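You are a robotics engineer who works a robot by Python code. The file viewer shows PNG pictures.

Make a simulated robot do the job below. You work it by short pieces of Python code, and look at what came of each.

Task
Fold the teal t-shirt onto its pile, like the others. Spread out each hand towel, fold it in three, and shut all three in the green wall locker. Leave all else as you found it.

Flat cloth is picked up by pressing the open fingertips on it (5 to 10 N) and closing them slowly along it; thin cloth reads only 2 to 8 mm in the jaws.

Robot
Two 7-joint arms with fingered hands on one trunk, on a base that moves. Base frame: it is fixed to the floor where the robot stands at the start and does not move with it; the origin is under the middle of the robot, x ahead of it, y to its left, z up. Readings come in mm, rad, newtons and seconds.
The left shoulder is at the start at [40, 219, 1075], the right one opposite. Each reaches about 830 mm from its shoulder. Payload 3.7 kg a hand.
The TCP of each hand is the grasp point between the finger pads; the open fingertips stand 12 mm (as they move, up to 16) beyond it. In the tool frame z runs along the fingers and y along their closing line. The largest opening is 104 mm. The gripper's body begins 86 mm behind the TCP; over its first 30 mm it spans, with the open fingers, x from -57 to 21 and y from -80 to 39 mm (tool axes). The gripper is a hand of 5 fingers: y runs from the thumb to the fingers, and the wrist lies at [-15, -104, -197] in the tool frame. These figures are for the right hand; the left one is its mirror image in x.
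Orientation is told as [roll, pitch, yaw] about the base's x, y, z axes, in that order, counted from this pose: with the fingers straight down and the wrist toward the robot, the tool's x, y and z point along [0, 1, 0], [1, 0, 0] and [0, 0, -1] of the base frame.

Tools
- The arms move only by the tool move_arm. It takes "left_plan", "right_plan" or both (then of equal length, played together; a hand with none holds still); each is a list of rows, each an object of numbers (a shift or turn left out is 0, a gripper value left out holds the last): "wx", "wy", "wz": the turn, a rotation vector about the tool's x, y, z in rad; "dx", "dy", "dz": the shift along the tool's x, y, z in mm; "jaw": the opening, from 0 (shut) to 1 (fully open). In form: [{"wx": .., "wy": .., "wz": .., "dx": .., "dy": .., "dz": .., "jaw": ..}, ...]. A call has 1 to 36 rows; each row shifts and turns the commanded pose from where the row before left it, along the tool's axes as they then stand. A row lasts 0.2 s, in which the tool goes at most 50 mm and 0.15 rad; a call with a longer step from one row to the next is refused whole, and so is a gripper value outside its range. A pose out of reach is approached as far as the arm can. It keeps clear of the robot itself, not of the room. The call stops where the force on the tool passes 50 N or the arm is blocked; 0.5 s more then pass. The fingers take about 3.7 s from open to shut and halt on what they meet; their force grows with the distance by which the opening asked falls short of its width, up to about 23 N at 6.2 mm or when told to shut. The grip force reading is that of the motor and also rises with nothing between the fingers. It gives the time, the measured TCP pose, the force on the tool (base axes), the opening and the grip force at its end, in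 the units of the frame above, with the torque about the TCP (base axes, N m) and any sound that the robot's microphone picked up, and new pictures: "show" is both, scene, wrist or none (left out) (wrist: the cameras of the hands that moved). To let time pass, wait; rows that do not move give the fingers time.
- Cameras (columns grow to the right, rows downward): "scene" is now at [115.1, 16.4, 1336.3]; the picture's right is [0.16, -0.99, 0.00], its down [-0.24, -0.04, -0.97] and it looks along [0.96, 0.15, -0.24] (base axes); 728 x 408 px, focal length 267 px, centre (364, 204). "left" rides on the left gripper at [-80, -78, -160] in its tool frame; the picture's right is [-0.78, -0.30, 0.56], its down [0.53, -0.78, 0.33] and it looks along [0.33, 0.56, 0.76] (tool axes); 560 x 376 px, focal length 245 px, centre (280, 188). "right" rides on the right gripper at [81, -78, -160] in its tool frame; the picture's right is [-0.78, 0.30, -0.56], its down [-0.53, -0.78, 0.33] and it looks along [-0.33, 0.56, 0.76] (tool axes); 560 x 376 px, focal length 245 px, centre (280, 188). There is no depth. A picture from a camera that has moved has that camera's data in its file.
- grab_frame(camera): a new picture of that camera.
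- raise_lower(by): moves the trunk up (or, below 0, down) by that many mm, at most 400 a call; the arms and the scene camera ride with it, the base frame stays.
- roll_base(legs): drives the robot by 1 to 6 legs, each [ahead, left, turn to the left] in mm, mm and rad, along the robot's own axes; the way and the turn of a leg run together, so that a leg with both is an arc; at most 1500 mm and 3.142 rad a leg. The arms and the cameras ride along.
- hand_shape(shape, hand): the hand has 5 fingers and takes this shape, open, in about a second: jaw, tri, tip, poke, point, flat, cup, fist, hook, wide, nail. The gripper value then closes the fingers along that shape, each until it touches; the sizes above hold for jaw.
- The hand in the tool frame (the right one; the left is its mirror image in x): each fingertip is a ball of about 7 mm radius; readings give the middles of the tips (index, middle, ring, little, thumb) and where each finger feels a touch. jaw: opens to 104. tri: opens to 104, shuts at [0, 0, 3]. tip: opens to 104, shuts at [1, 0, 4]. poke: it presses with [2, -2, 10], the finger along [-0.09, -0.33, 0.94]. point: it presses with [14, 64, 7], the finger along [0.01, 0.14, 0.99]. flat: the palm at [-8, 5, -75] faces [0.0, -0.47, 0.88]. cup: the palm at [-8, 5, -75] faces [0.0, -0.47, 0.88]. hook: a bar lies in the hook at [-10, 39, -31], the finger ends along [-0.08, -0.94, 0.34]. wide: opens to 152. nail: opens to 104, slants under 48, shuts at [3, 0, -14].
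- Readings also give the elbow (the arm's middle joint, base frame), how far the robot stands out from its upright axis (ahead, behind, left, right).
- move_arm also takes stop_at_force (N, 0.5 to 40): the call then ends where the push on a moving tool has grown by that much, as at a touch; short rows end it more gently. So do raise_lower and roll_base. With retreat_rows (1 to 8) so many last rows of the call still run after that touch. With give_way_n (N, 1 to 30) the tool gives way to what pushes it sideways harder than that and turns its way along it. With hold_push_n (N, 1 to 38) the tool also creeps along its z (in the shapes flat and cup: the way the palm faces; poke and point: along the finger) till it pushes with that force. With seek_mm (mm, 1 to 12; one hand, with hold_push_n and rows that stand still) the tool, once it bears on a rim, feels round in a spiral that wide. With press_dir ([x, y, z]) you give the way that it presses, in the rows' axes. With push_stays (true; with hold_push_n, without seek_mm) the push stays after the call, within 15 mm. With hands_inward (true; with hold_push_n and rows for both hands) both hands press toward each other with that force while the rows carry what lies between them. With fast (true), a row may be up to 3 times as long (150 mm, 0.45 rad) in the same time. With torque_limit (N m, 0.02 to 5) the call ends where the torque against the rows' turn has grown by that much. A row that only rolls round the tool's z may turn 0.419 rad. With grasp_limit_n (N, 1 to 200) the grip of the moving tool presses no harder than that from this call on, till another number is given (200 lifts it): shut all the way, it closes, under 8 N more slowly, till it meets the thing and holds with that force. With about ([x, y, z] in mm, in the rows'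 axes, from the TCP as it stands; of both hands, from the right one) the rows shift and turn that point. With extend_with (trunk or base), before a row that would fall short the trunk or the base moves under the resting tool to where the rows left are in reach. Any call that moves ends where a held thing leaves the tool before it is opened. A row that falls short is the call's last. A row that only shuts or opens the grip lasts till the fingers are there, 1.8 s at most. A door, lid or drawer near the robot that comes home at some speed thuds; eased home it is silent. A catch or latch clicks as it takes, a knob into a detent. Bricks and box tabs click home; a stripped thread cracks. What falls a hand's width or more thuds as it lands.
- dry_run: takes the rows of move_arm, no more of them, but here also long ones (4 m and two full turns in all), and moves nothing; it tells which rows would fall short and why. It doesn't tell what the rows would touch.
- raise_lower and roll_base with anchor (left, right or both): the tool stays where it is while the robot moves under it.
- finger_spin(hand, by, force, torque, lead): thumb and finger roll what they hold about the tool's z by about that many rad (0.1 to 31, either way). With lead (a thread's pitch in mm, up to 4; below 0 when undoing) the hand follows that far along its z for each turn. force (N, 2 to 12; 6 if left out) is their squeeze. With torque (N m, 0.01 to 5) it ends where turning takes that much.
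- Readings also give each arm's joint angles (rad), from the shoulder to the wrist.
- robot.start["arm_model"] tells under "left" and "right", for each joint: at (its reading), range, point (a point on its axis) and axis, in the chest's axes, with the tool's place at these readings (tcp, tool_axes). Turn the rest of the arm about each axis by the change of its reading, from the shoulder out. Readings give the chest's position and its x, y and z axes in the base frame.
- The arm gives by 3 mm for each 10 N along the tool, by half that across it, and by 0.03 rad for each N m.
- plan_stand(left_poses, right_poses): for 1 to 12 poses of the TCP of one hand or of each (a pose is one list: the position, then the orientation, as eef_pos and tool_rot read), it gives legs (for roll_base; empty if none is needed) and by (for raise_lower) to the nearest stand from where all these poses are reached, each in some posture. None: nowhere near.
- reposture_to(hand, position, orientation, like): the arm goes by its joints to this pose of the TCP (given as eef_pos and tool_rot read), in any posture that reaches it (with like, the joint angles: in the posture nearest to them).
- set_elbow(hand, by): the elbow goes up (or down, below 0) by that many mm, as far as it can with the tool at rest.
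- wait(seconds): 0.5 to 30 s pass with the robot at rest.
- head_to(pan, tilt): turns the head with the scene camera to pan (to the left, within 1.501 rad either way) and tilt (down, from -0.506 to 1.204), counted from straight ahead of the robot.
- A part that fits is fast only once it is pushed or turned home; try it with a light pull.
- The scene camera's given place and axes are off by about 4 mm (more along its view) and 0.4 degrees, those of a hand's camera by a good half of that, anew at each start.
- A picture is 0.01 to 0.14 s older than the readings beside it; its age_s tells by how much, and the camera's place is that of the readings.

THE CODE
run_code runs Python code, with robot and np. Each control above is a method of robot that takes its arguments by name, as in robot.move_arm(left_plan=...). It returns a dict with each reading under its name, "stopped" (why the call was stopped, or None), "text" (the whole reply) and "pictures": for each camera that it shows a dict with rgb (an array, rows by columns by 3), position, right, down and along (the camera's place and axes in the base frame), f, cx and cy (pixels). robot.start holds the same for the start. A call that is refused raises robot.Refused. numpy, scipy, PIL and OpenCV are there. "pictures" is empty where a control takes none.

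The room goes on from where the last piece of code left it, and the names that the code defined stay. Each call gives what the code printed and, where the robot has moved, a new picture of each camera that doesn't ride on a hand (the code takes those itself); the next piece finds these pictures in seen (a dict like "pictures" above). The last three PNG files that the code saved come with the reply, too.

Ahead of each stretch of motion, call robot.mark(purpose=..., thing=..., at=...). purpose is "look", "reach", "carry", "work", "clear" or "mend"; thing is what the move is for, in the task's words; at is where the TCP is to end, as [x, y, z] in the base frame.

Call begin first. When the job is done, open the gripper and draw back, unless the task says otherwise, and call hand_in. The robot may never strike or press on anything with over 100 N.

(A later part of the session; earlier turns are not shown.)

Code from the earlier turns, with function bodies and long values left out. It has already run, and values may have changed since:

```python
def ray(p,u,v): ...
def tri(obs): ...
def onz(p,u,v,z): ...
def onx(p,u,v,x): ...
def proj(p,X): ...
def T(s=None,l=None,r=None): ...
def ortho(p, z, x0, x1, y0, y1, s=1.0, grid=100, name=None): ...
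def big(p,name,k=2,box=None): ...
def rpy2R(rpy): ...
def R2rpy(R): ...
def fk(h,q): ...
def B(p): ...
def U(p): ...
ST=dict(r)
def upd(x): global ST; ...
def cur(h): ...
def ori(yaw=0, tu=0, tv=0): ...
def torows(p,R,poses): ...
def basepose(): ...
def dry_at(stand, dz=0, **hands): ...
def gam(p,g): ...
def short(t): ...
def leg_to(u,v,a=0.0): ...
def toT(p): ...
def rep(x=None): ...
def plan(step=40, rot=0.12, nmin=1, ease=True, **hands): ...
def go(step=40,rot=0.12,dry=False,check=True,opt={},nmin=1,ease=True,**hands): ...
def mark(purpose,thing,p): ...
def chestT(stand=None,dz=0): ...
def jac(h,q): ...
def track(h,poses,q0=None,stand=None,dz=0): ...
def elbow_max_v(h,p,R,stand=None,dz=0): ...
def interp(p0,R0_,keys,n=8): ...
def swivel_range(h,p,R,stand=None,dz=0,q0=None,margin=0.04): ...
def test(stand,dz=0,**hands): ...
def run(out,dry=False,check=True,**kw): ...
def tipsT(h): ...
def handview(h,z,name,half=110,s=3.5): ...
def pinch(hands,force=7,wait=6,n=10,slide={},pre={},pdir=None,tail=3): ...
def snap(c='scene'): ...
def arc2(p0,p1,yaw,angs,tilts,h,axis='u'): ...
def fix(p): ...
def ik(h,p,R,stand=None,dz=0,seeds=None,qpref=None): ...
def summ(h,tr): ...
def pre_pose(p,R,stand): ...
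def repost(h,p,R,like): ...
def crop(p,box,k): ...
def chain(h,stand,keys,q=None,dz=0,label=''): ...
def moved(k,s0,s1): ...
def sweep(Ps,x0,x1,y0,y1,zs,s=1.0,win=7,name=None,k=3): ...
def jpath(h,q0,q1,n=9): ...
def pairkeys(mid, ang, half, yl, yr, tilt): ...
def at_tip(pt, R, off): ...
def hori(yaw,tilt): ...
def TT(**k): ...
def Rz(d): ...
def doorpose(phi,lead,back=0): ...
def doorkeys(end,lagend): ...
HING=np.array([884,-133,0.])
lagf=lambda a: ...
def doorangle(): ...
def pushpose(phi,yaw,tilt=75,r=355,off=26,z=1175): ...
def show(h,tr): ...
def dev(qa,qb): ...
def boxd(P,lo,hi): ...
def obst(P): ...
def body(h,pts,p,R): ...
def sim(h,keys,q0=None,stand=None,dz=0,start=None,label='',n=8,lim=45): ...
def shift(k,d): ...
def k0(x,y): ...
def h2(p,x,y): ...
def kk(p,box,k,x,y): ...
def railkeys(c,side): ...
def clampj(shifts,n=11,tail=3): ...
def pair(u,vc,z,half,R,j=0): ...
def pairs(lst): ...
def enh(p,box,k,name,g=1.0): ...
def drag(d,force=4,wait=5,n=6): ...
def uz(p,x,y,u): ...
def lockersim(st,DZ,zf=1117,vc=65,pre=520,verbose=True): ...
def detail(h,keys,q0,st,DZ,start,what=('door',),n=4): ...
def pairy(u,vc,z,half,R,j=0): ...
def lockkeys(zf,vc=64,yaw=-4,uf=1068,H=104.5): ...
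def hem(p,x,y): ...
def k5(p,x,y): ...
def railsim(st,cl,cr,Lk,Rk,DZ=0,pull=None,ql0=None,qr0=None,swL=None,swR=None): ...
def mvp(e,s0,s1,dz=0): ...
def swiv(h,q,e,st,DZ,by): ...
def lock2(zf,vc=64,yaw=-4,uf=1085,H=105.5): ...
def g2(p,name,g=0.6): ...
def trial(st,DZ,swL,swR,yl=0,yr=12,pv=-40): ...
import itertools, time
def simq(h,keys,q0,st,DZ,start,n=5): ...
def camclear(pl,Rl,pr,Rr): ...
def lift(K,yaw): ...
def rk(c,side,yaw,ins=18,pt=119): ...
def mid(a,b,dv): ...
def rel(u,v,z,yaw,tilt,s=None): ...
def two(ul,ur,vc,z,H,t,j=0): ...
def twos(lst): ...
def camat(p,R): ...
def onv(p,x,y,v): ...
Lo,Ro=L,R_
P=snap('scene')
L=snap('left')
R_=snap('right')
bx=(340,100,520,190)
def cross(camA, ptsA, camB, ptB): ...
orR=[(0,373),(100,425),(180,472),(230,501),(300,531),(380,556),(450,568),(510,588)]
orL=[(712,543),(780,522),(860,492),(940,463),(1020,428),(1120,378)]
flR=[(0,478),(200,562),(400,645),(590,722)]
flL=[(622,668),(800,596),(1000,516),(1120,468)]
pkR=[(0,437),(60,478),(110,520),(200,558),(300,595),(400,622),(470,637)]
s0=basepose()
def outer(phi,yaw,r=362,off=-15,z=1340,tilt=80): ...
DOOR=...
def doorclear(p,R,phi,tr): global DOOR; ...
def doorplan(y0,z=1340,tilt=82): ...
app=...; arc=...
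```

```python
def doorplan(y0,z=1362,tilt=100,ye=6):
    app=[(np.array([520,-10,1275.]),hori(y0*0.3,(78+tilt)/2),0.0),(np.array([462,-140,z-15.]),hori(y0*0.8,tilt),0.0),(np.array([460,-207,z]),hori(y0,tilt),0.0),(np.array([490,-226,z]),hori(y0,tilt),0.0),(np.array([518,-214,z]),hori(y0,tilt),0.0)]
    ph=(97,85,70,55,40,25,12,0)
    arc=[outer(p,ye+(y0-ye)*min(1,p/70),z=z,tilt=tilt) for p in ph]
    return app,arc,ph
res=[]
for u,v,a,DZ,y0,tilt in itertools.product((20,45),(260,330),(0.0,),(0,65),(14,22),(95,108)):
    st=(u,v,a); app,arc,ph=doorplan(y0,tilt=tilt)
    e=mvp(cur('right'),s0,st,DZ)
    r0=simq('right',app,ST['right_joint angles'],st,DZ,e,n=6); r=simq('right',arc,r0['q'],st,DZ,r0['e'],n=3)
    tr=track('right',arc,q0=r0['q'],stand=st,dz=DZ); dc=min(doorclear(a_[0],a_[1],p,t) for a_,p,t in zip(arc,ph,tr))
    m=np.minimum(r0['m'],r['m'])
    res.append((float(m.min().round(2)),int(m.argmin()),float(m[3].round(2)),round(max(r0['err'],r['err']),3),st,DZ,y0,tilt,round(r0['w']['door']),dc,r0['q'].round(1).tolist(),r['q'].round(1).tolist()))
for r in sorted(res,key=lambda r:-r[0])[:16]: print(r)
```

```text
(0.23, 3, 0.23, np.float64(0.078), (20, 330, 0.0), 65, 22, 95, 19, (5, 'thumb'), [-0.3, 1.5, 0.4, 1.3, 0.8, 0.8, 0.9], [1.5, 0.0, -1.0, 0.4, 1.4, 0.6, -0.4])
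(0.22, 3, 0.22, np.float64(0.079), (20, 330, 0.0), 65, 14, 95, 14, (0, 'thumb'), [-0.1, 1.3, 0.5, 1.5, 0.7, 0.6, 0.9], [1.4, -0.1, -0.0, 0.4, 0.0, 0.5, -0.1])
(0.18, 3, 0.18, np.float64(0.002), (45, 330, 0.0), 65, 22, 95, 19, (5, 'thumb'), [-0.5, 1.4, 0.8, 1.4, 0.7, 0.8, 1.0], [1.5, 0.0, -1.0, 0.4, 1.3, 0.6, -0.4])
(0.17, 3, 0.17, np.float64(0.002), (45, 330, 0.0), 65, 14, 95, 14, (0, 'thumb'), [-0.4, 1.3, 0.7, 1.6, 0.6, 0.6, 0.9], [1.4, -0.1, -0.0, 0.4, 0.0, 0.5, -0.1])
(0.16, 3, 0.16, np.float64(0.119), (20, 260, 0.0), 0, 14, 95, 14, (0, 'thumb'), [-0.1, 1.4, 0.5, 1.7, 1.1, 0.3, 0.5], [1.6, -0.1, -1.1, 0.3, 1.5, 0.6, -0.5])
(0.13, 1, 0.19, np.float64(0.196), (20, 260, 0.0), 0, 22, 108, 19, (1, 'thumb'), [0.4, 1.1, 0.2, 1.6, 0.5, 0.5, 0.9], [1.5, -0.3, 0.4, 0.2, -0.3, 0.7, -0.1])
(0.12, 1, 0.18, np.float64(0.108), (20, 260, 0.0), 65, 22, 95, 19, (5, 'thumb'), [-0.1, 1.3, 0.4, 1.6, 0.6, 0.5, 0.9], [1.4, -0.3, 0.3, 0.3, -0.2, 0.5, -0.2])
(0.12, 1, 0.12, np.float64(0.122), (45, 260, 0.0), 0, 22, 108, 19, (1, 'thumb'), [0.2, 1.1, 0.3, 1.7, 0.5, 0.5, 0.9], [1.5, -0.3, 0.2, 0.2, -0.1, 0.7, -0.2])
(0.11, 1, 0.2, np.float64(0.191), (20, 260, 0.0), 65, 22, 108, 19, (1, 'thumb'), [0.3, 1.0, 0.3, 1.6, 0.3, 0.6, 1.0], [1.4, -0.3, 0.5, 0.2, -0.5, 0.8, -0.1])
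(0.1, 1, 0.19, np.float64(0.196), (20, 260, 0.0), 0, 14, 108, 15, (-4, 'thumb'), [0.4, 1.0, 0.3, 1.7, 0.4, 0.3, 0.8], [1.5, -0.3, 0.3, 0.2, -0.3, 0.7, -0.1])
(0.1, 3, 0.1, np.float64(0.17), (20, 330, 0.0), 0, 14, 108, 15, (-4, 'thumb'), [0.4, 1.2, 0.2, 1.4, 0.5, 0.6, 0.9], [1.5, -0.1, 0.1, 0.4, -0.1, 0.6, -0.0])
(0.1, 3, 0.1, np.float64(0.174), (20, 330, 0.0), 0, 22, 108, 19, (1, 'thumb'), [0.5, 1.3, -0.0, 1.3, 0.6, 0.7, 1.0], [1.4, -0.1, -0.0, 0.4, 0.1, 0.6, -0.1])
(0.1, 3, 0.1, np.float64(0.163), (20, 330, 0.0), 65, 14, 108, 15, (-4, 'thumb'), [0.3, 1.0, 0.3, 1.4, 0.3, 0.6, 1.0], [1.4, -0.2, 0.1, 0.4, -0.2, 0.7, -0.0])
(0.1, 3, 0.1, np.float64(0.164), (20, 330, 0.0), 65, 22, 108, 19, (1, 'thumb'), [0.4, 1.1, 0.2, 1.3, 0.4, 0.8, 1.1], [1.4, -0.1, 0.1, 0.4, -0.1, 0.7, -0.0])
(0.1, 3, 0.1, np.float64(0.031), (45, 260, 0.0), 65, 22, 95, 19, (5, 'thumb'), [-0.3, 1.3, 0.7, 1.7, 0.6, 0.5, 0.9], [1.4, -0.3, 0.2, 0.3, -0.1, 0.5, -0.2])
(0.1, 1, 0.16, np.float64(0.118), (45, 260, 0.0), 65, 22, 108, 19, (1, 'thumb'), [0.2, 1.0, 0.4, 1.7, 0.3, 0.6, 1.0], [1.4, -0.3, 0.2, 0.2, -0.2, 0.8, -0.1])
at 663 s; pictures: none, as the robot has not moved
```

```python
print('start in T',U([0,0,0]))
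def doorplan(y0,z=1345,tilt=84,ye=10,pe=30):
    app=[(np.array([462,-140,1275.]),hori(y0*0.5,(78+tilt)/2),0.0),(np.array([463,-208,z-12.]),hori(y0,tilt),0.0),(np.array([490,-228,z]),hori(y0,tilt),0.0),(np.array([520,-216,z]),hori(y0,tilt),0.0)]
    ph=(97,85,70,55,42,pe)
    arc=[outer(p,ye+(y0-ye)*(p-pe)/(97-pe),z=z,tilt=tilt) for p in ph]
    return app,arc,ph
res=[]
for u,v,y0,tilt in itertools.product((-100,-85),(100,140,180),(12,20),(80,88)):
    DZ=0;st=(u,v,0.0); app,arc,ph=doorplan(y0,tilt=tilt)
    e=mvp(cur('right'),s0,st,DZ)
    r0=simq('right',app,ST['right_joint angles'],st,DZ,e,n=6); r=simq('right',arc,r0['q'],st,DZ,r0['e'],n=3)
    tr=track('right',arc,q0=r0['q'],stand=st,dz=DZ); dc=min(doorclear(a_[0],a_[1],p,t) for a_,p,t in zip(arc,ph,tr))
    m=np.minimum(r0['m'],r['m'])
    res.append((float(m.min().round(2)),int(m.argmin()),float(m[3].round(2)),round(float(max(r0['err'],r['err'])),3),st,y0,tilt,round(r0['w']['door']),dc,r0['q'].round(1).tolist(),r['q'].round(1).tolist()))
for r in sorted(res,key=lambda r:-r[0])[:24]: print(r)
```

```text
start in T [0. 0. 0.]
(0.25, 3, 0.25, 0.002, (-85, 180, 0.0), 20, 80, 12, (12, 'thumb'), [1.5, 1.3, -1.1, 1.5, 0.5, 0.1, 1.1], [1.4, -0.1, -0.5, 0.9, -0.7, -0.4, 1.0])
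(0.2, 1, 0.26, 0.002, (-100, 180, 0.0), 20, 80, 12, (12, 'thumb'), [1.6, 1.3, -1.2, 1.5, 0.6, 0.2, 1.0], [1.4, -0.2, -0.3, 0.8, -0.8, -0.2, 0.9])
(0.17, 1, 0.25, 0.002, (-85, 180, 0.0), 12, 80, 9, (8, 'thumb'), [1.0, 1.1, -0.4, 1.6, 1.0, -0.2, 0.3], [1.3, -0.2, -0.2, 0.9, -0.6, -0.3, 0.6])
(0.12, 1, 0.26, 0.002, (-100, 180, 0.0), 12, 80, 9, (8, 'thumb'), [1.1, 1.1, -0.5, 1.6, 1.0, -0.2, 0.3], [1.4, -0.3, -0.1, 0.8, -0.6, -0.2, 0.6])
(0.05, 1, 0.26, 0.002, (-100, 140, 0.0), 20, 88, 15, (8, 'thumb'), [1.1, 1.1, -0.6, 1.6, 0.7, 0.1, 0.6], [1.5, -0.2, -0.4, 0.6, -1.9, -0.3, 2.1])
(0.04, 1, 0.26, 0.002, (-100, 100, 0.0), 12, 80, 9, (8, 'thumb'), [1.0, 0.8, -0.2, 1.7, 0.6, -0.5, 0.3], [1.6, -0.4, -0.3, 0.4, -1.6, -0.3, 1.8])
(0.04, 1, 0.25, 0.001, (-85, 140, 0.0), 12, 80, 9, (8, 'thumb'), [0.9, 0.9, -0.2, 1.7, 0.8, -0.4, 0.3], [1.4, -0.4, -0.1, 0.8, -0.9, -0.2, 0.7])
(0.03, 1, 0.26, 0.002, (-100, 100, 0.0), 20, 80, 12, (12, 'thumb'), [1.1, 1.0, -0.4, 1.7, 1.0, -0.2, 0.2], [1.6, -0.4, -0.2, 0.4, -1.6, -0.3, 1.7])
(0.03, 1, 0.26, 0.001, (-100, 140, 0.0), 12, 88, 10, (3, 'thumb'), [0.9, 0.9, -0.2, 1.7, 0.6, -0.2, 0.5], [1.5, -0.2, -0.4, 0.6, -1.9, -0.3, 2.1])
(0.03, 1, 0.25, 0.001, (-85, 140, 0.0), 20, 80, 12, (12, 'thumb'), [1.3, 1.2, -0.9, 1.6, 1.2, 0.0, 0.3], [1.4, -0.4, -0.0, 0.8, -0.9, -0.2, 0.7])
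(0.02, 1, 0.19, 0.002, (-100, 100, 0.0), 12, 88, 10, (3, 'thumb'), [0.9, 0.8, -0.2, 1.7, 0.5, -0.3, 0.5], [1.6, -0.4, -0.6, 0.2, -2.0, -0.5, 2.4])
(0.02, 1, 0.26, 0.002, (-100, 140, 0.0), 20, 80, 12, (12, 'thumb'), [1.4, 1.2, -1.0, 1.6, 1.2, 0.1, 0.4], [1.4, -0.4, 0.0, 0.7, -1.2, -0.1, 1.0])
(0.02, 1, 0.25, 0.002, (-85, 100, 0.0), 20, 88, 15, (8, 'thumb'), [0.9, 1.0, -0.3, 1.7, 0.7, -0.1, 0.5], [1.5, -0.3, -0.4, 0.6, -1.8, -0.4, 2.1])
(0.02, 1, 0.25, 0.001, (-85, 140, 0.0), 20, 88, 15, (8, 'thumb'), [1.0, 1.1, -0.5, 1.6, 0.7, 0.1, 0.6], [1.4, -0.3, -0.2, 0.7, -1.8, -0.2, 1.9])
(0.02, 1, 0.25, 0.002, (-85, 180, 0.0), 12, 88, 10, (3, 'thumb'), [0.9, 1.1, -0.3, 1.6, 0.6, -0.1, 0.6], [1.3, -0.4, 0.1, 0.9, -0.6, 0.0, 0.3])
(0.02, 1, 0.25, 0.001, (-85, 180, 0.0), 20, 88, 15, (8, 'thumb'), [1.1, 1.2, -0.6, 1.5, 0.6, 0.2, 0.8], [1.3, -0.4, 0.1, 0.9, -0.6, 0.0, 0.4])
(0.01, 1, 0.26, 0.001, (-100, 180, 0.0), 12, 88, 10, (3, 'thumb'), [1.0, 1.0, -0.4, 1.6, 0.6, -0.0, 0.6], [1.4, -0.4, 0.3, 0.7, -0.6, 0.1, 0.2])
(0.01, 1, 0.26, 0.001, (-100, 180, 0.0), 20, 88, 15, (8, 'thumb'), [1.2, 1.2, -0.7, 1.5, 0.6, 0.2, 0.8], [1.4, -0.4, 0.3, 0.7, -0.6, 0.1, 0.2])
(0.01, 1, 0.25, 0.002, (-85, 100, 0.0), 12, 80, 9, (8, 'thumb'), [0.9, 0.8, -0.2, 1.8, 0.6, -0.5, 0.3], [1.4, -0.4, -0.2, 0.6, -1.3, -0.3, 1.3])
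(0.01, 1, 0.25, 0.002, (-85, 100, 0.0), 12, 88, 10, (3, 'thumb'), [0.9, 0.8, -0.2, 1.8, 0.5, -0.3, 0.5], [1.5, -0.3, -0.4, 0.6, -1.9, -0.4, 2.1])
(0.01, 1, 0.25, 0.001, (-85, 140, 0.0), 12, 88, 10, (3, 'thumb'), [0.9, 0.9, -0.2, 1.7, 0.6, -0.2, 0.5], [1.4, -0.3, -0.2, 0.7, -1.8, -0.2, 1.9])
(0.0, 1, 0.19, 0.002, (-100, 100, 0.0), 20, 88, 15, (8, 'thumb'), [1.0, 0.9, -0.4, 1.6, 0.7, -0.1, 0.5], [1.6, -0.4, -0.6, 0.2, -2.0, -0.5, 2.4])
(0.0, 1, 0.26, 0.002, (-100, 140, 0.0), 12, 80, 9, (8, 'thumb'), [1.0, 0.9, -0.3, 1.7, 0.8, -0.3, 0.3], [1.4, -0.4, 0.1, 0.7, -1.2, -0.1, 1.0])
(0.0, 1, 0.25, 0.002, (-85, 100, 0.0), 20, 80, 12, (12, 'thumb'), [1.0, 1.0, -0.4, 1.7, 1.0, -0.3, 0.2], [1.4, -0.4, -0.1, 0.6, -1.3, -0.3, 1.3])
at 663 s; pictures: none, as the robot has not moved
```

```python
st=(-88,172,0.0); app,arc,ph=doorplan(18,tilt=80,pe=50,ye=14); arc=[outer(p,18-4*(97-p)/47,z=1345,tilt=80) for p in (97,88,76,63,50)]
q,e=sim('right',app,stand=st,start=mvp(cur('right'),s0,st),lim=70); q,e=sim('right',arc,q0=q,stand=st,start=e,lim=-100)
st2=(134,307,0.0); sim('right',[outer(0,12,z=1345,tilt=80)],q0=q,stand=st2,start=mvp(e,st,st2),lim=-100)
for t in np.linspace(0,1,6):
    s_=tuple(np.array(s0)*(1-t)+np.array(st)*t); e=mvp(cur('right'),s0,s_); print(np.round(s_),doorclear(e[0],e[1],97.5,track('right',[e],stand=s_)[-1]))
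mark('reach','green wall locker door',arc[0][0])
x=rep(robot.roll_base(legs=[leg_to(*st)]))
P=snap('scene');L=snap('left');R_=snap('right')
g2(P,'c.png',0.7);g2(R_,'b.png')
```

```text
right err 0.002 margins [1.51 0.74 1.52 0.25 1.79 1.28 2.33] q_end [ 1.45  1.29 -1.05  1.57  0.9   0.08  0.66] elbow end [  58. -346. 1161.] max v -151.0 min z 905.0
       near: {'door': (12, 'fing')}
   right err 0.002 margins [1.53 0.61 1.54 0.68 1.95 1.39 2.36] q_end [ 1.16  0.21 -0.47  1.56 -0.08 -0.58  0.62] elbow end [ 246. -103. 1057.] max v -103.0 min z 1050.0
       near: {}
   right err 0.001 margins [1.73 0.51 2.09 0.98 2.69 1.44 2.37] q_end [ 1.24  0.11 -0.45  1.3  -0.18 -0.45  0.64] elbow end [ 478.   62. 1077.] max v 62.0 min z 1059.0
       near: {}
[288. 192.   0.] (46, 'fore')
[213. 188.   0.] (51, 'fore')
[138. 184.   0.] (59, 'knuck')
[ 62. 180.   0.] (65, 'knuck')
[-13. 176.   0.] (70, 'knuck')
[-88. 172.   0.] (104, 'knuck')
    stops so far: 1
L [ 467.4  179.8 1198.7] rpy [  0. -78.   0.] gap 10.1 grip 0.0 F [0.0, 0.6, -0.7] elbow [ 258.  487. 1122.]
R [ 467.8  -36.3 1198.1] rpy [  1. -78.  -1.] gap 10.4 grip 0.0 F [-0.1, 0.3, -0.1] elbow [ 105. -130.  896.]
base [-83.309 177.003   0.   ] chest z 1163.3 t 665.9
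at 666 s; pictures: scene, c.png, b.png
```

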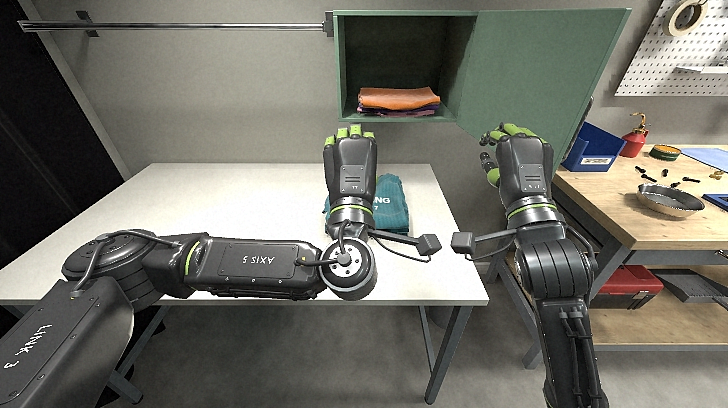

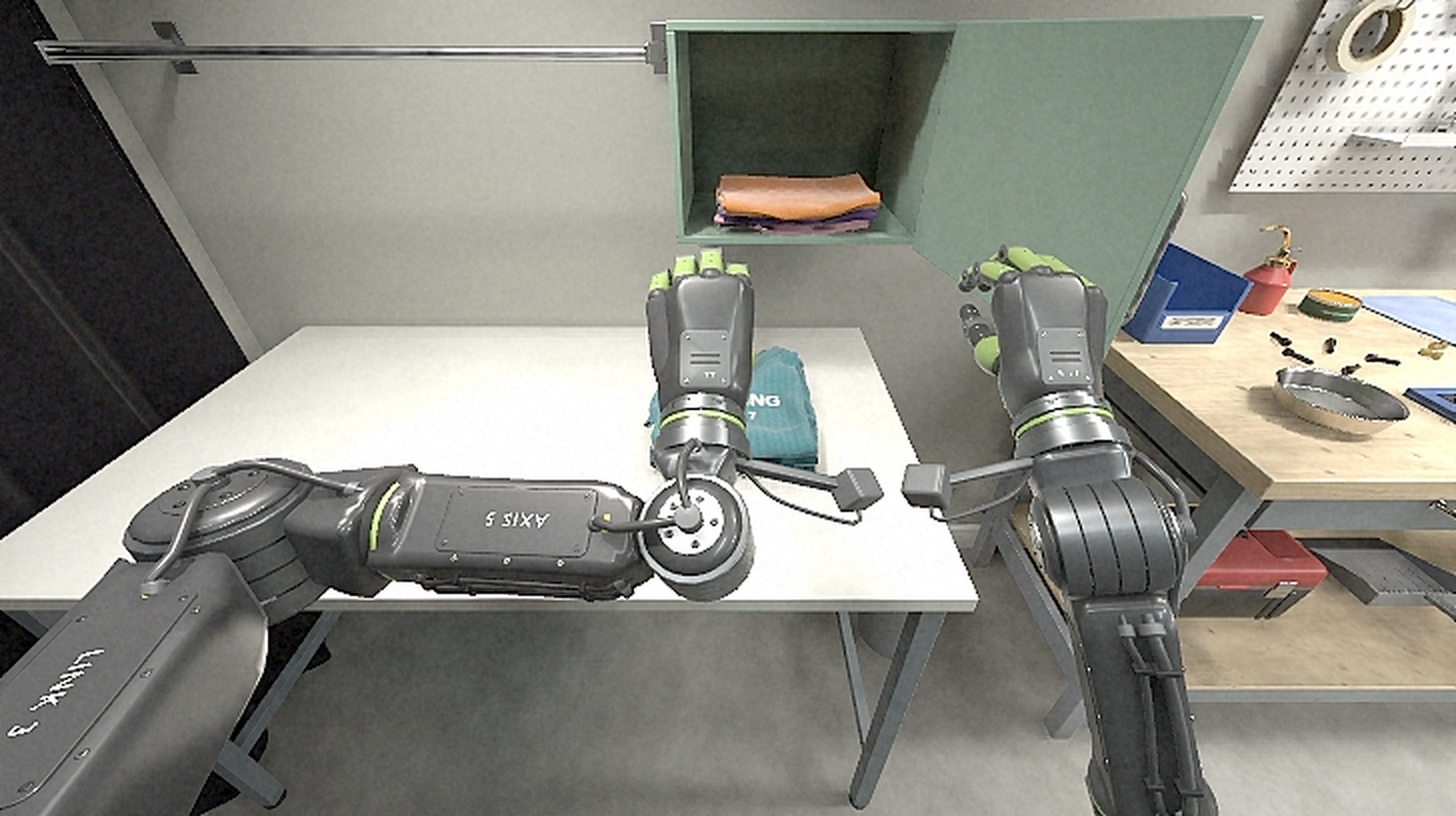

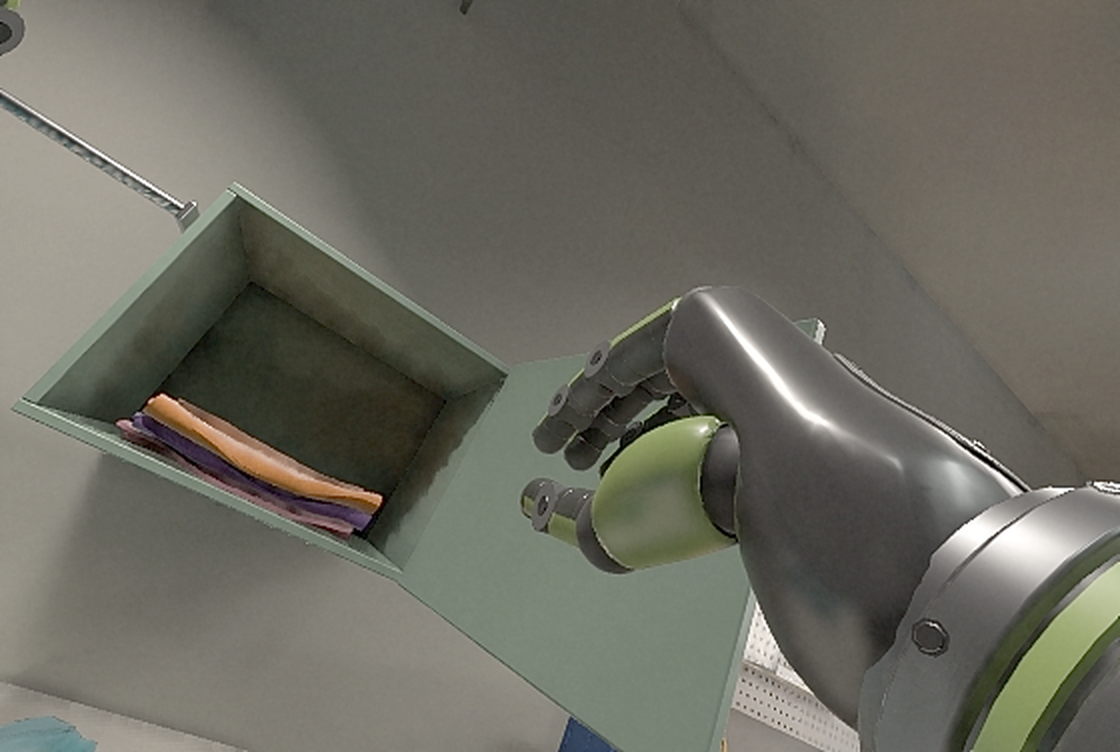

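```python
print('tip top inner',tri([h2(P,1250,17),h2(R_,815,319)]),'outer',tri([h2(P,1264,17),h2(R_,825,324)]))
for xy in [(1250,17),(1264,17),(955,25)]: print([onz(P,*h2(P,*xy)[1:],z).round() for z in (1398,1402)])
print('bottom hinge',tri([h2(P,912,246),h2(R_,398,583)]))
print('tip edge inner low',[onx(R_,*h2(R_,718,750)[1:],u).round() for u in (490,500,510)],[onx(R_,*h2(R_,729,750)[1:],u).round() for u in (490,500,510)])
print('scene edge',[onx(P,*h2(P,1130,300)[1:],u).round() for u in (490,500,510)],[onx(P,*h2(P,1140,300)[1:],u).round() for u in (490,500,510)])
print('bar top',[onx(P,*h2(P,1184,195)[1:],u).round() for u in (520,530,540)])
enh(P,(540,0,660,190),6,'c.png',0.8)
```

```text
tip top inner (array([ 502.6, -192.8, 1397.4]), [0.3, 0.3]) outer (array([ 499.7, -200.4, 1397.3]), [0.3, 0.3])
[array([ 539., -221., 1398.]), array([ 799., -423., 1402.])]
[array([ 539., -231., 1398.]), array([ 799., -440., 1402.])]
[array([1370., -279., 1398.]), array([2057., -512., 1402.])]
bottom hinge (array([ 921.8, -128.9, 1095.5]), [0.3, 0.3])
tip edge inner low [array([ 490., -189., 1127.]), array([ 500., -201., 1126.]), array([ 510., -213., 1124.])] [array([ 490., -197., 1129.]), array([ 500., -209., 1127.]), array([ 510., -221., 1126.])]
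scene edge [array([ 490., -191., 1189.]), array([ 500., -199., 1184.]), array([ 510., -207., 1180.])] [array([ 490., -200., 1189.]), array([ 500., -208., 1184.]), array([ 510., -216., 1180.])]
bar top [array([ 520., -219., 1273.]), array([ 530., -227., 1271.]), array([ 540., -235., 1268.])]
at 666 s; pictures: c.png
```

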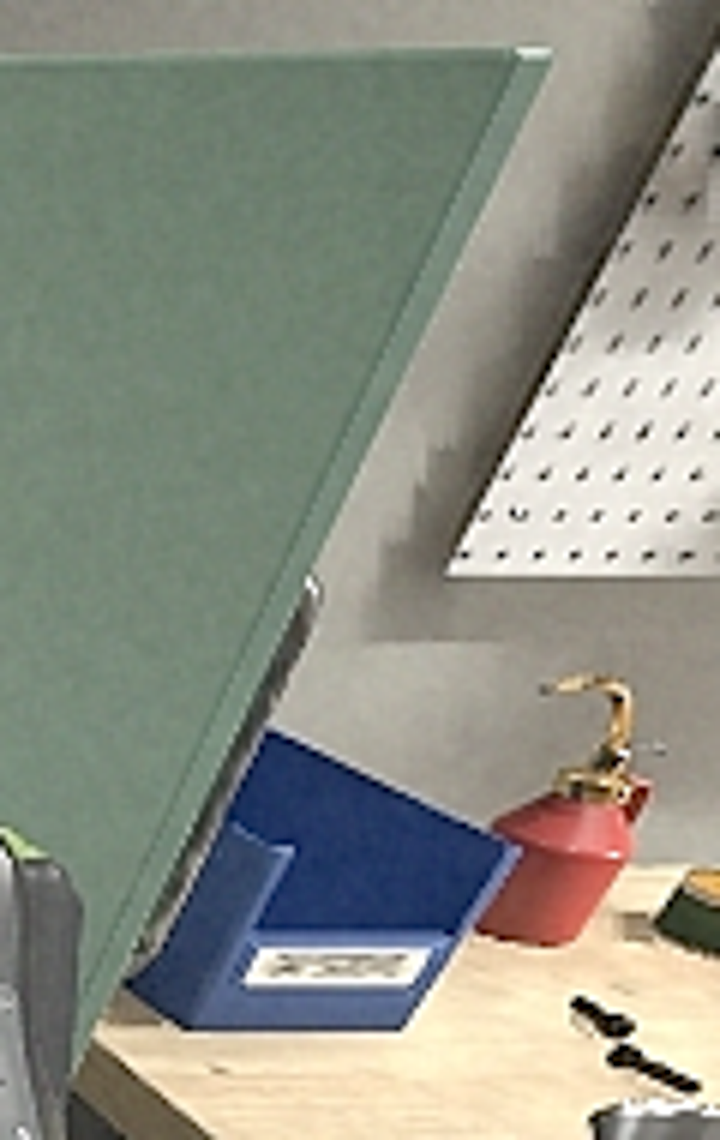

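```python
HG=np.array([897,-131,0.])
def outer(phi,yaw,r=362,off=-13,z=1345,tilt=80): return (HG+Rz(phi)@np.array([off,r,0])+[0,0,z],hori(yaw,tilt),0.0)
app=[(np.array([461,-135,1272.]),hori(9,79),0.0),(np.array([463,-214,1333.]),hori(18,80),0.0),(np.array([494,-240,1345.]),hori(19,80),0.0),(np.array([536,-228,1345.]),hori(19,80),0.0)]
pl0=cur('left')[0]
lk=[(pl0+[-5,45,-20],ori(0,74),0.1),(pl0+[-12,110,-60],ori(0,68),0.1),(pl0+[-16,150,-88],ori(0,64),0.1),(pl0+[-18,175,-105],ori(0,62),0.1)]
sim('right',app,lim=50);sim('left',lk,lim=70)
mark('reach','green wall locker door',outer(100,19)[0])
x=go(step=26,left=lk,right=app)
P=snap('scene');R_=snap('right')
g2(P,'c.png',0.7);g2(R_,'b.png'); print(ST['right_joint angles'],outer(100,19)[0])
```

```text
right err 0.002 margins [1.42 0.75 1.4  0.26 1.84 1.3  1.97] q_end [ 1.55  1.27 -1.17  1.46  0.55  0.17  1.04] elbow end [  68. -339. 1169.] max v -149.0 min z 905.0
       near: {'door': (26, 'fing')}
   left err 0.001 margins [1.54 0.77 1.03 0.19 2.31 0.38 1.35] q_end [ 1.29  0.99 -1.54  2.32 -0.42 -1.35  1.65] elbow end [ 141.  650. 1112.] max v 650.0 min z 1110.0
       near: {}
    left joints allow a turn about the tool's z of: [1.571, -1.92] / right joints allow a turn about the tool's z of: [3.491, -5.236] / stops so far: 1
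L [ 447.5  353.8 1094.1] rpy [  0. -62.  -1.] gap 10.1 grip 0.1 F [-0.1, 0.6, -0.5] elbow [ 137.  650. 1112.]
R [ 533.1 -228.7 1345.7] rpy [  1. -80.  18.] gap 0.0 grip 23.3 F [-0.5, 0.4, 0.1] elbow [  65. -343. 1166.]
base [-83.509 177.01    0.   ] chest z 1163.3 t 670.1
[1.511, 1.281, -1.115, 1.487, 0.55, 0.147, 1.028] [ 542.75701972 -206.6631411  1345.        ]
at 670 s; pictures: scene, c.png, b.png
```

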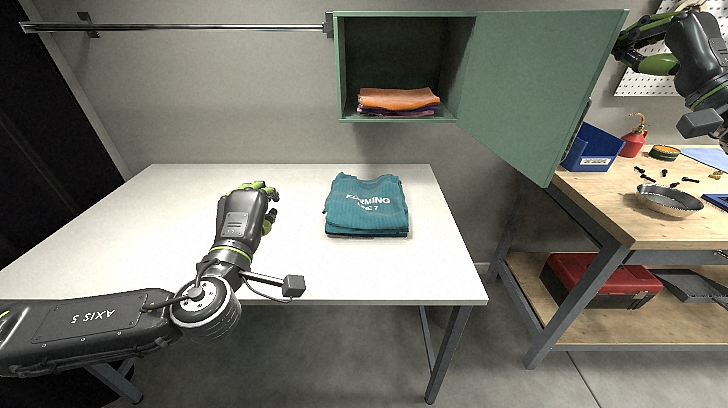

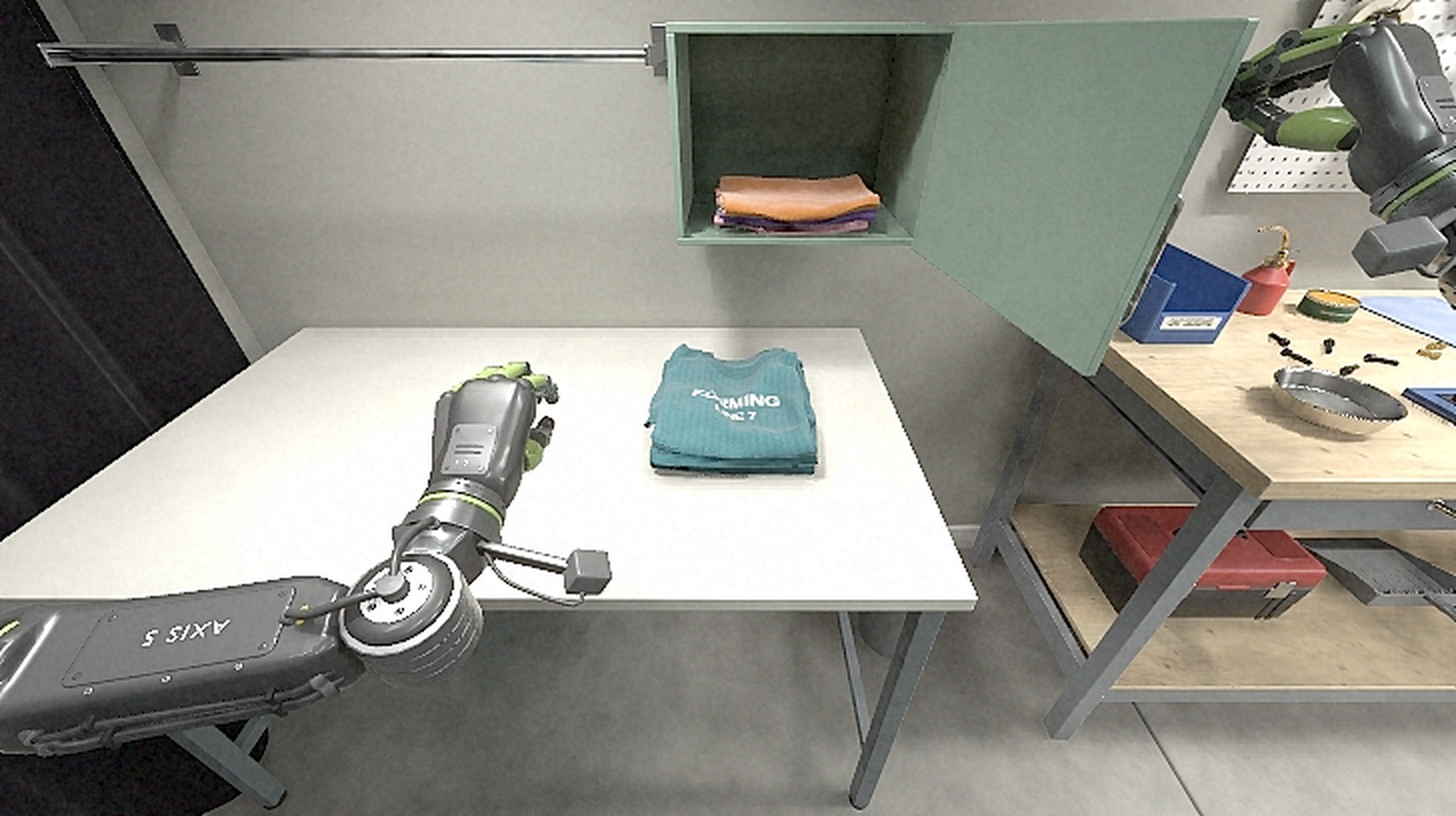

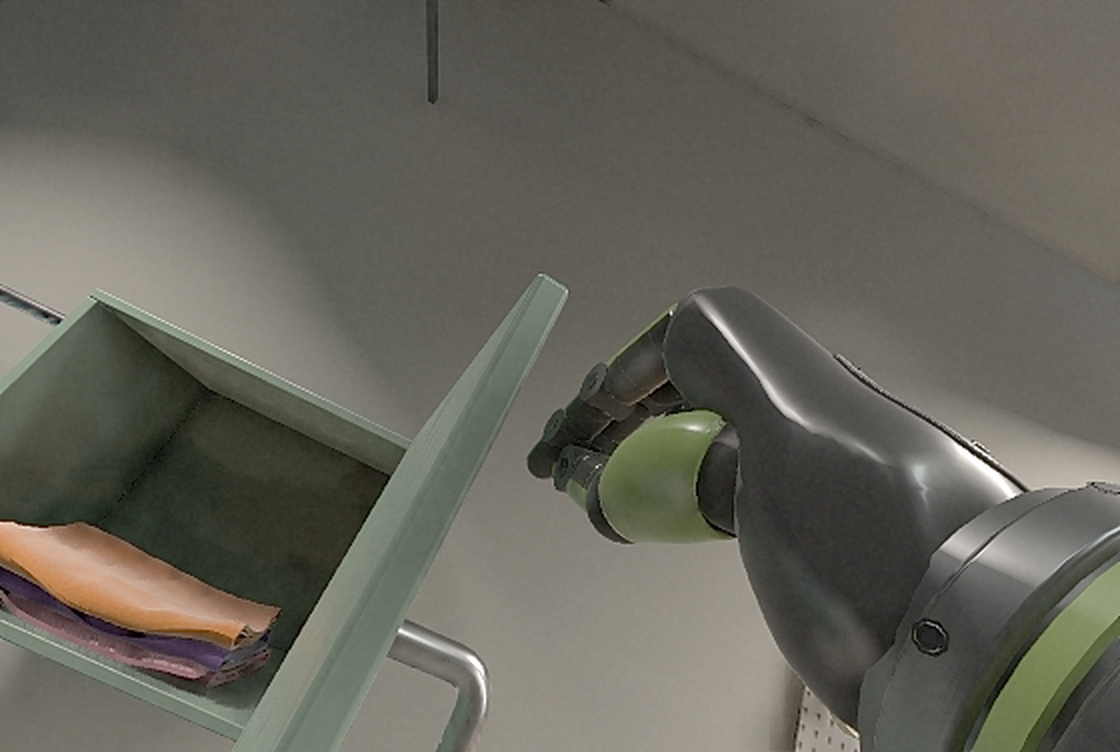

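```python
enh(R_,(0,245,160,365),9,'a.png',0.6)
enh(P,(345,75,455,130),12,'b.png',0.7)
print('tip outer',tri([h2(P,1258,19),h2(R_,569,291)]),'inner',tri([h2(P,1245,19),h2(R_,541,275)]))
print('fingertips',tipsT('right').round())
```

```text
tip outer (array([ 500.8, -203. , 1399.4]), [2.5, 2.5]) inner (array([ 498.5, -191.5, 1399.1]), [2.0, 2.0])
fingertips [[ 535. -222. 1346.]
 [ 541. -238. 1350.]
 [ 544. -254. 1350.]
 [ 537. -273. 1353.]
 [ 534. -231. 1352.]]
at 670 s; pictures: a.png, b.png
```

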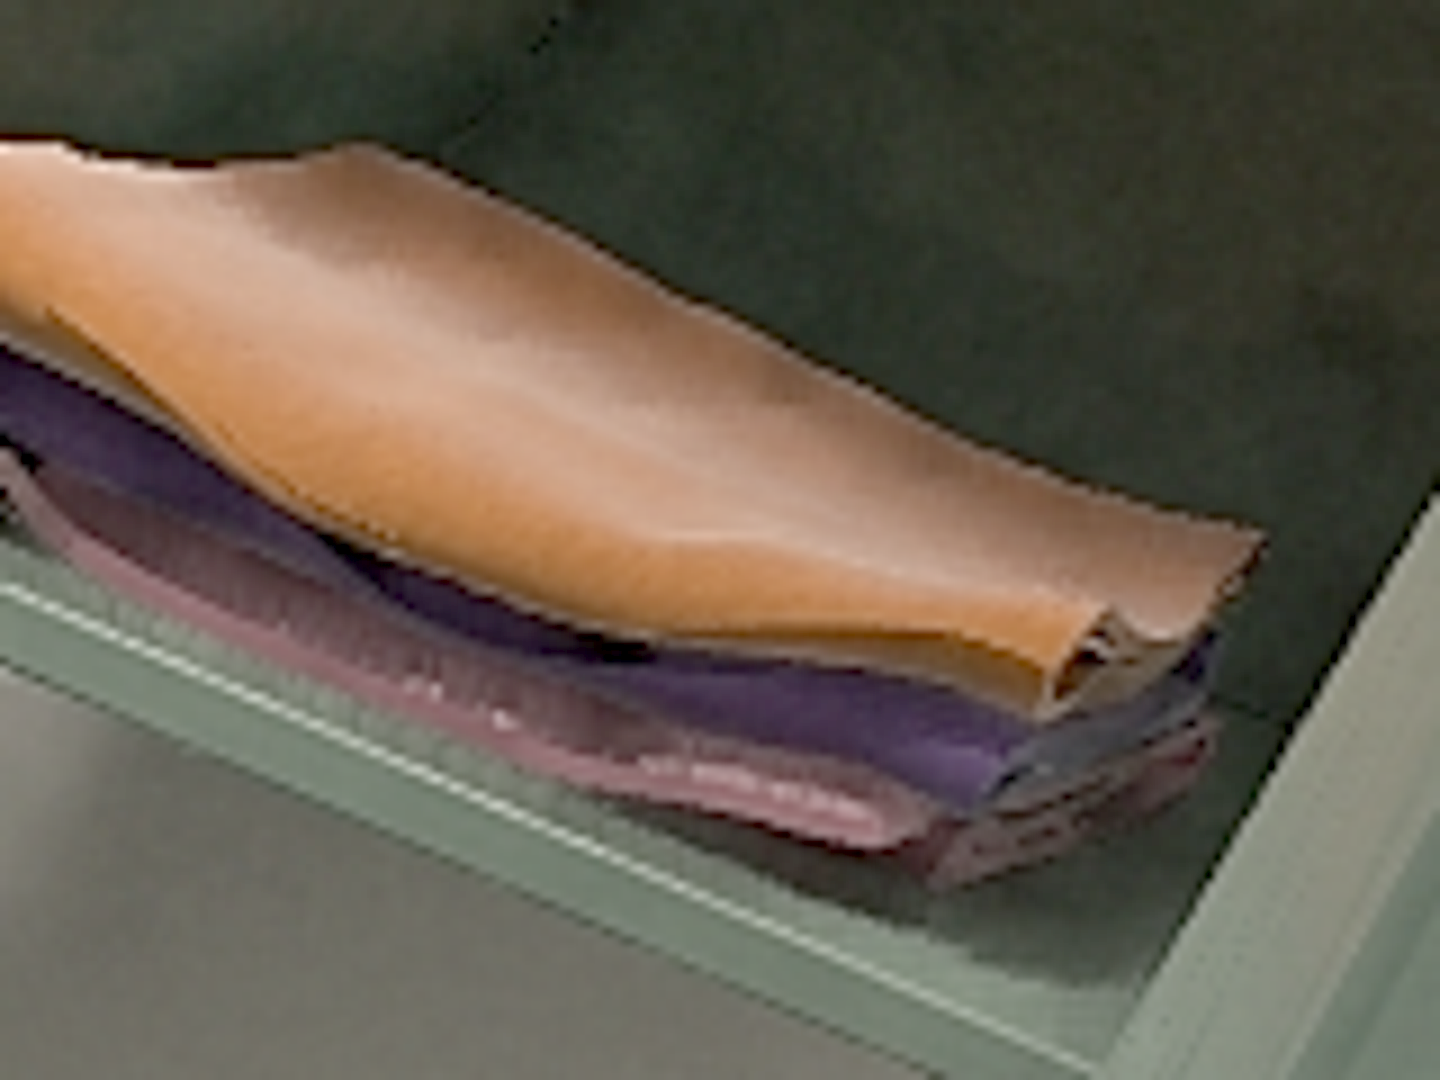

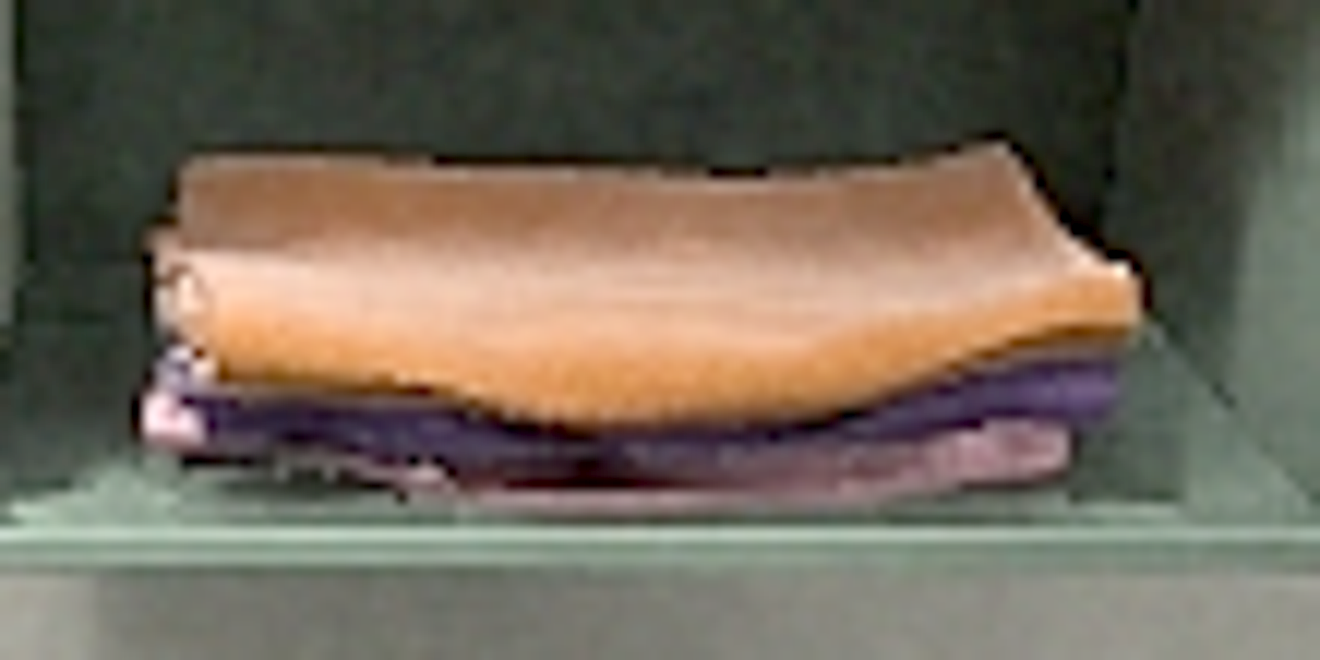

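```python
p0,R0=cur('right')
steps=[1.0,1.0,1.0,1.2,1.6,2.2]+[3.0]*13+[2.4,1.8,1.2,0.8]
phs=102.4-np.cumsum(steps); print(phs[-1])
poses=[]
d0=p0-outer(102.4,19)[0]
for i,p in enumerate(phs):
    k=outer(p,19-5*(102.4-p)/52); poses.append((k[0]+d0*max(0,1-(i+1)/4),k[1],0.0))
sim('right',poses,n=1,lim=-100)
mark('work','green wall locker door',outer(0,12)[0])
x=run({'right':poses})
P=snap('scene');R_=snap('right')
g2(P,'c.png',0.7);g2(R_,'b.png'); print(ST['right_joint angles'])
```

```text
49.20000000000001
   right err 0.002 margins [1.46 0.68 1.45 0.72 2.29 1.42 1.98] q_end [ 1.24  0.28 -0.61  1.5  -0.16 -0.56  0.85] elbow end [ 253. -118. 1079.] max v -118.0 min z 1074.0
       near: {}
    right joints allow a turn about the tool's z of: [3.142, -5.76] / stops so far: 1
L [ 447.5  355.8 1093.8] rpy [  0. -62.  -0.] gap 10.1 grip 0.0 F [-0.2, 0.5, -0.5] elbow [ 137.  651. 1112.]
R [ 613.5   96.8 1344.3] rpy [ -1. -80.  15.] gap 0.0 grip 23.2 F [0.2, 0.2, 0.0] elbow [ 253. -128. 1086.]
base [-83.509 177.01    0.   ] chest z 1163.3 t 675.7
[1.262, 0.311, -0.658, 1.517, -0.182, -0.583, 0.909]
at 676 s; pictures: scene, c.png, b.png
```

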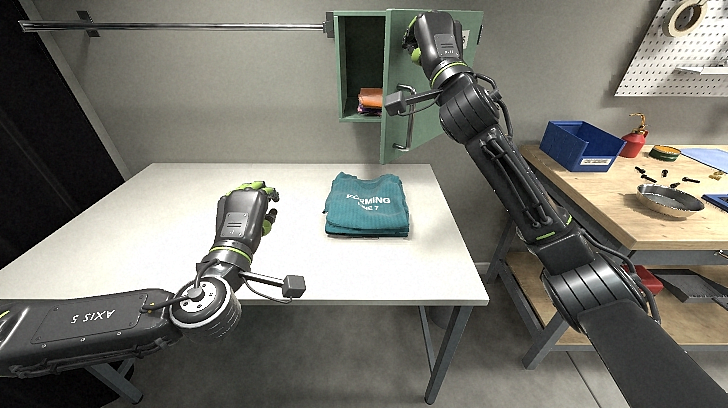

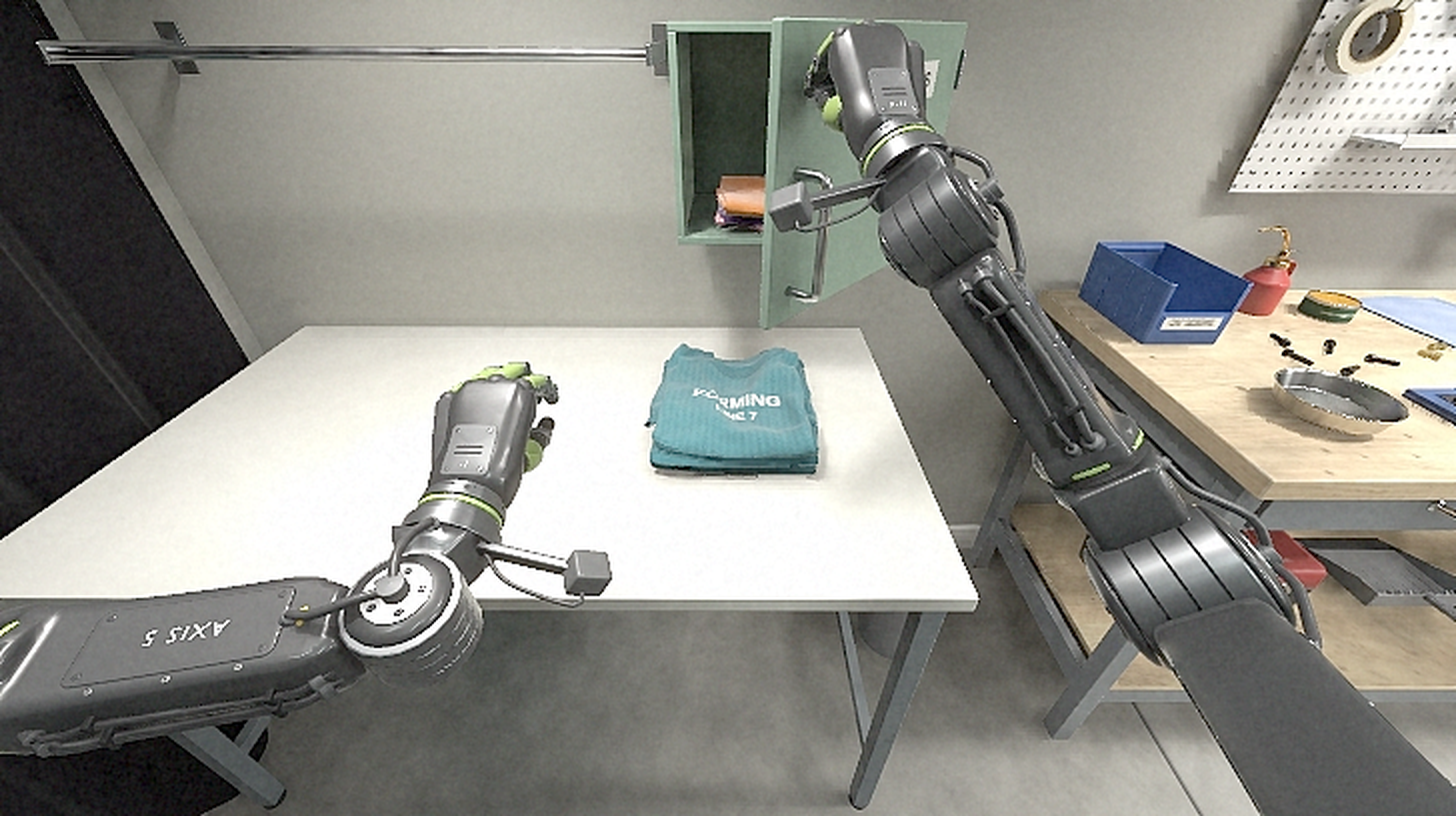

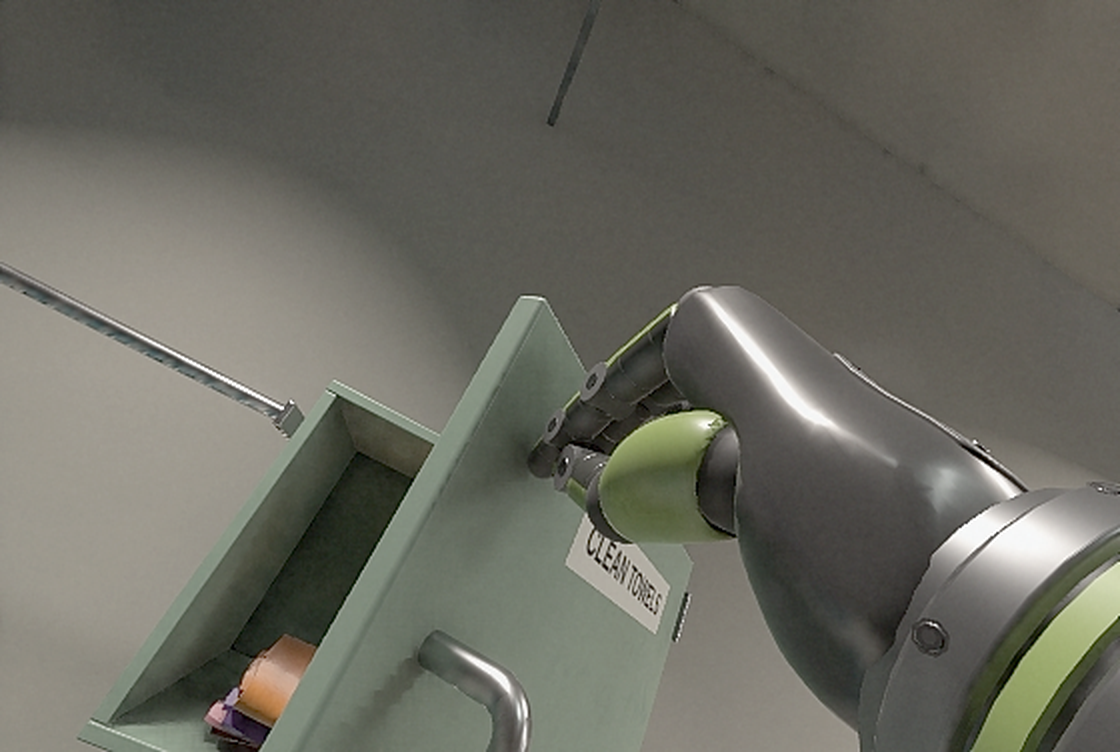

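```python
d=outer(14,14)[0]-cur('right')[0]; s=basepose(); st=(s[0]+d[0],s[1]+d[1],0.0); print(st)
sim('right',[outer(7,12),outer(-1,10)],stand=st,start=mvp(cur('right'),s,st),lim=-100)
x=rep(robot.roll_base(legs=[leg_to(*st)]))
print([l for l in x['text'].split('\n') if 'sound' in l])
P=snap('scene');R_=snap('right')
g2(P,'c.png',0.7);g2(R_,'b.png')
```

```text
(np.float64(99.80152325740904), np.float64(297.3404308256404), 0.0)
   right err 0.002 margins [1.58 0.43 1.91 0.88 2.34 1.45 2.  ] q_end [ 1.39  0.03 -0.51  0.92 -0.52 -0.28  1.01] elbow end [ 455.   78. 1123.] max v 78.0 min z 1087.0
       near: {}
    stops so far: 1
L [ 634.2  477.5 1093.7] rpy [  0. -62.  -0.] gap 10.1 grip 0.0 F [-0.1, 0.3, -0.6] elbow [ 323.  773. 1112.]
R [ 800.3  217.6 1343.9] rpy [ -1. -80.  15.] gap 0.0 grip 23.0 F [-0.7, 0.4, -0.2] elbow [ 439.   -8. 1086.]
base [1.03704e+02 2.98268e+02 1.00000e-03] chest z 1163.2 t 684.6
[]
at 685 s; pictures: scene, c.png, b.png
```

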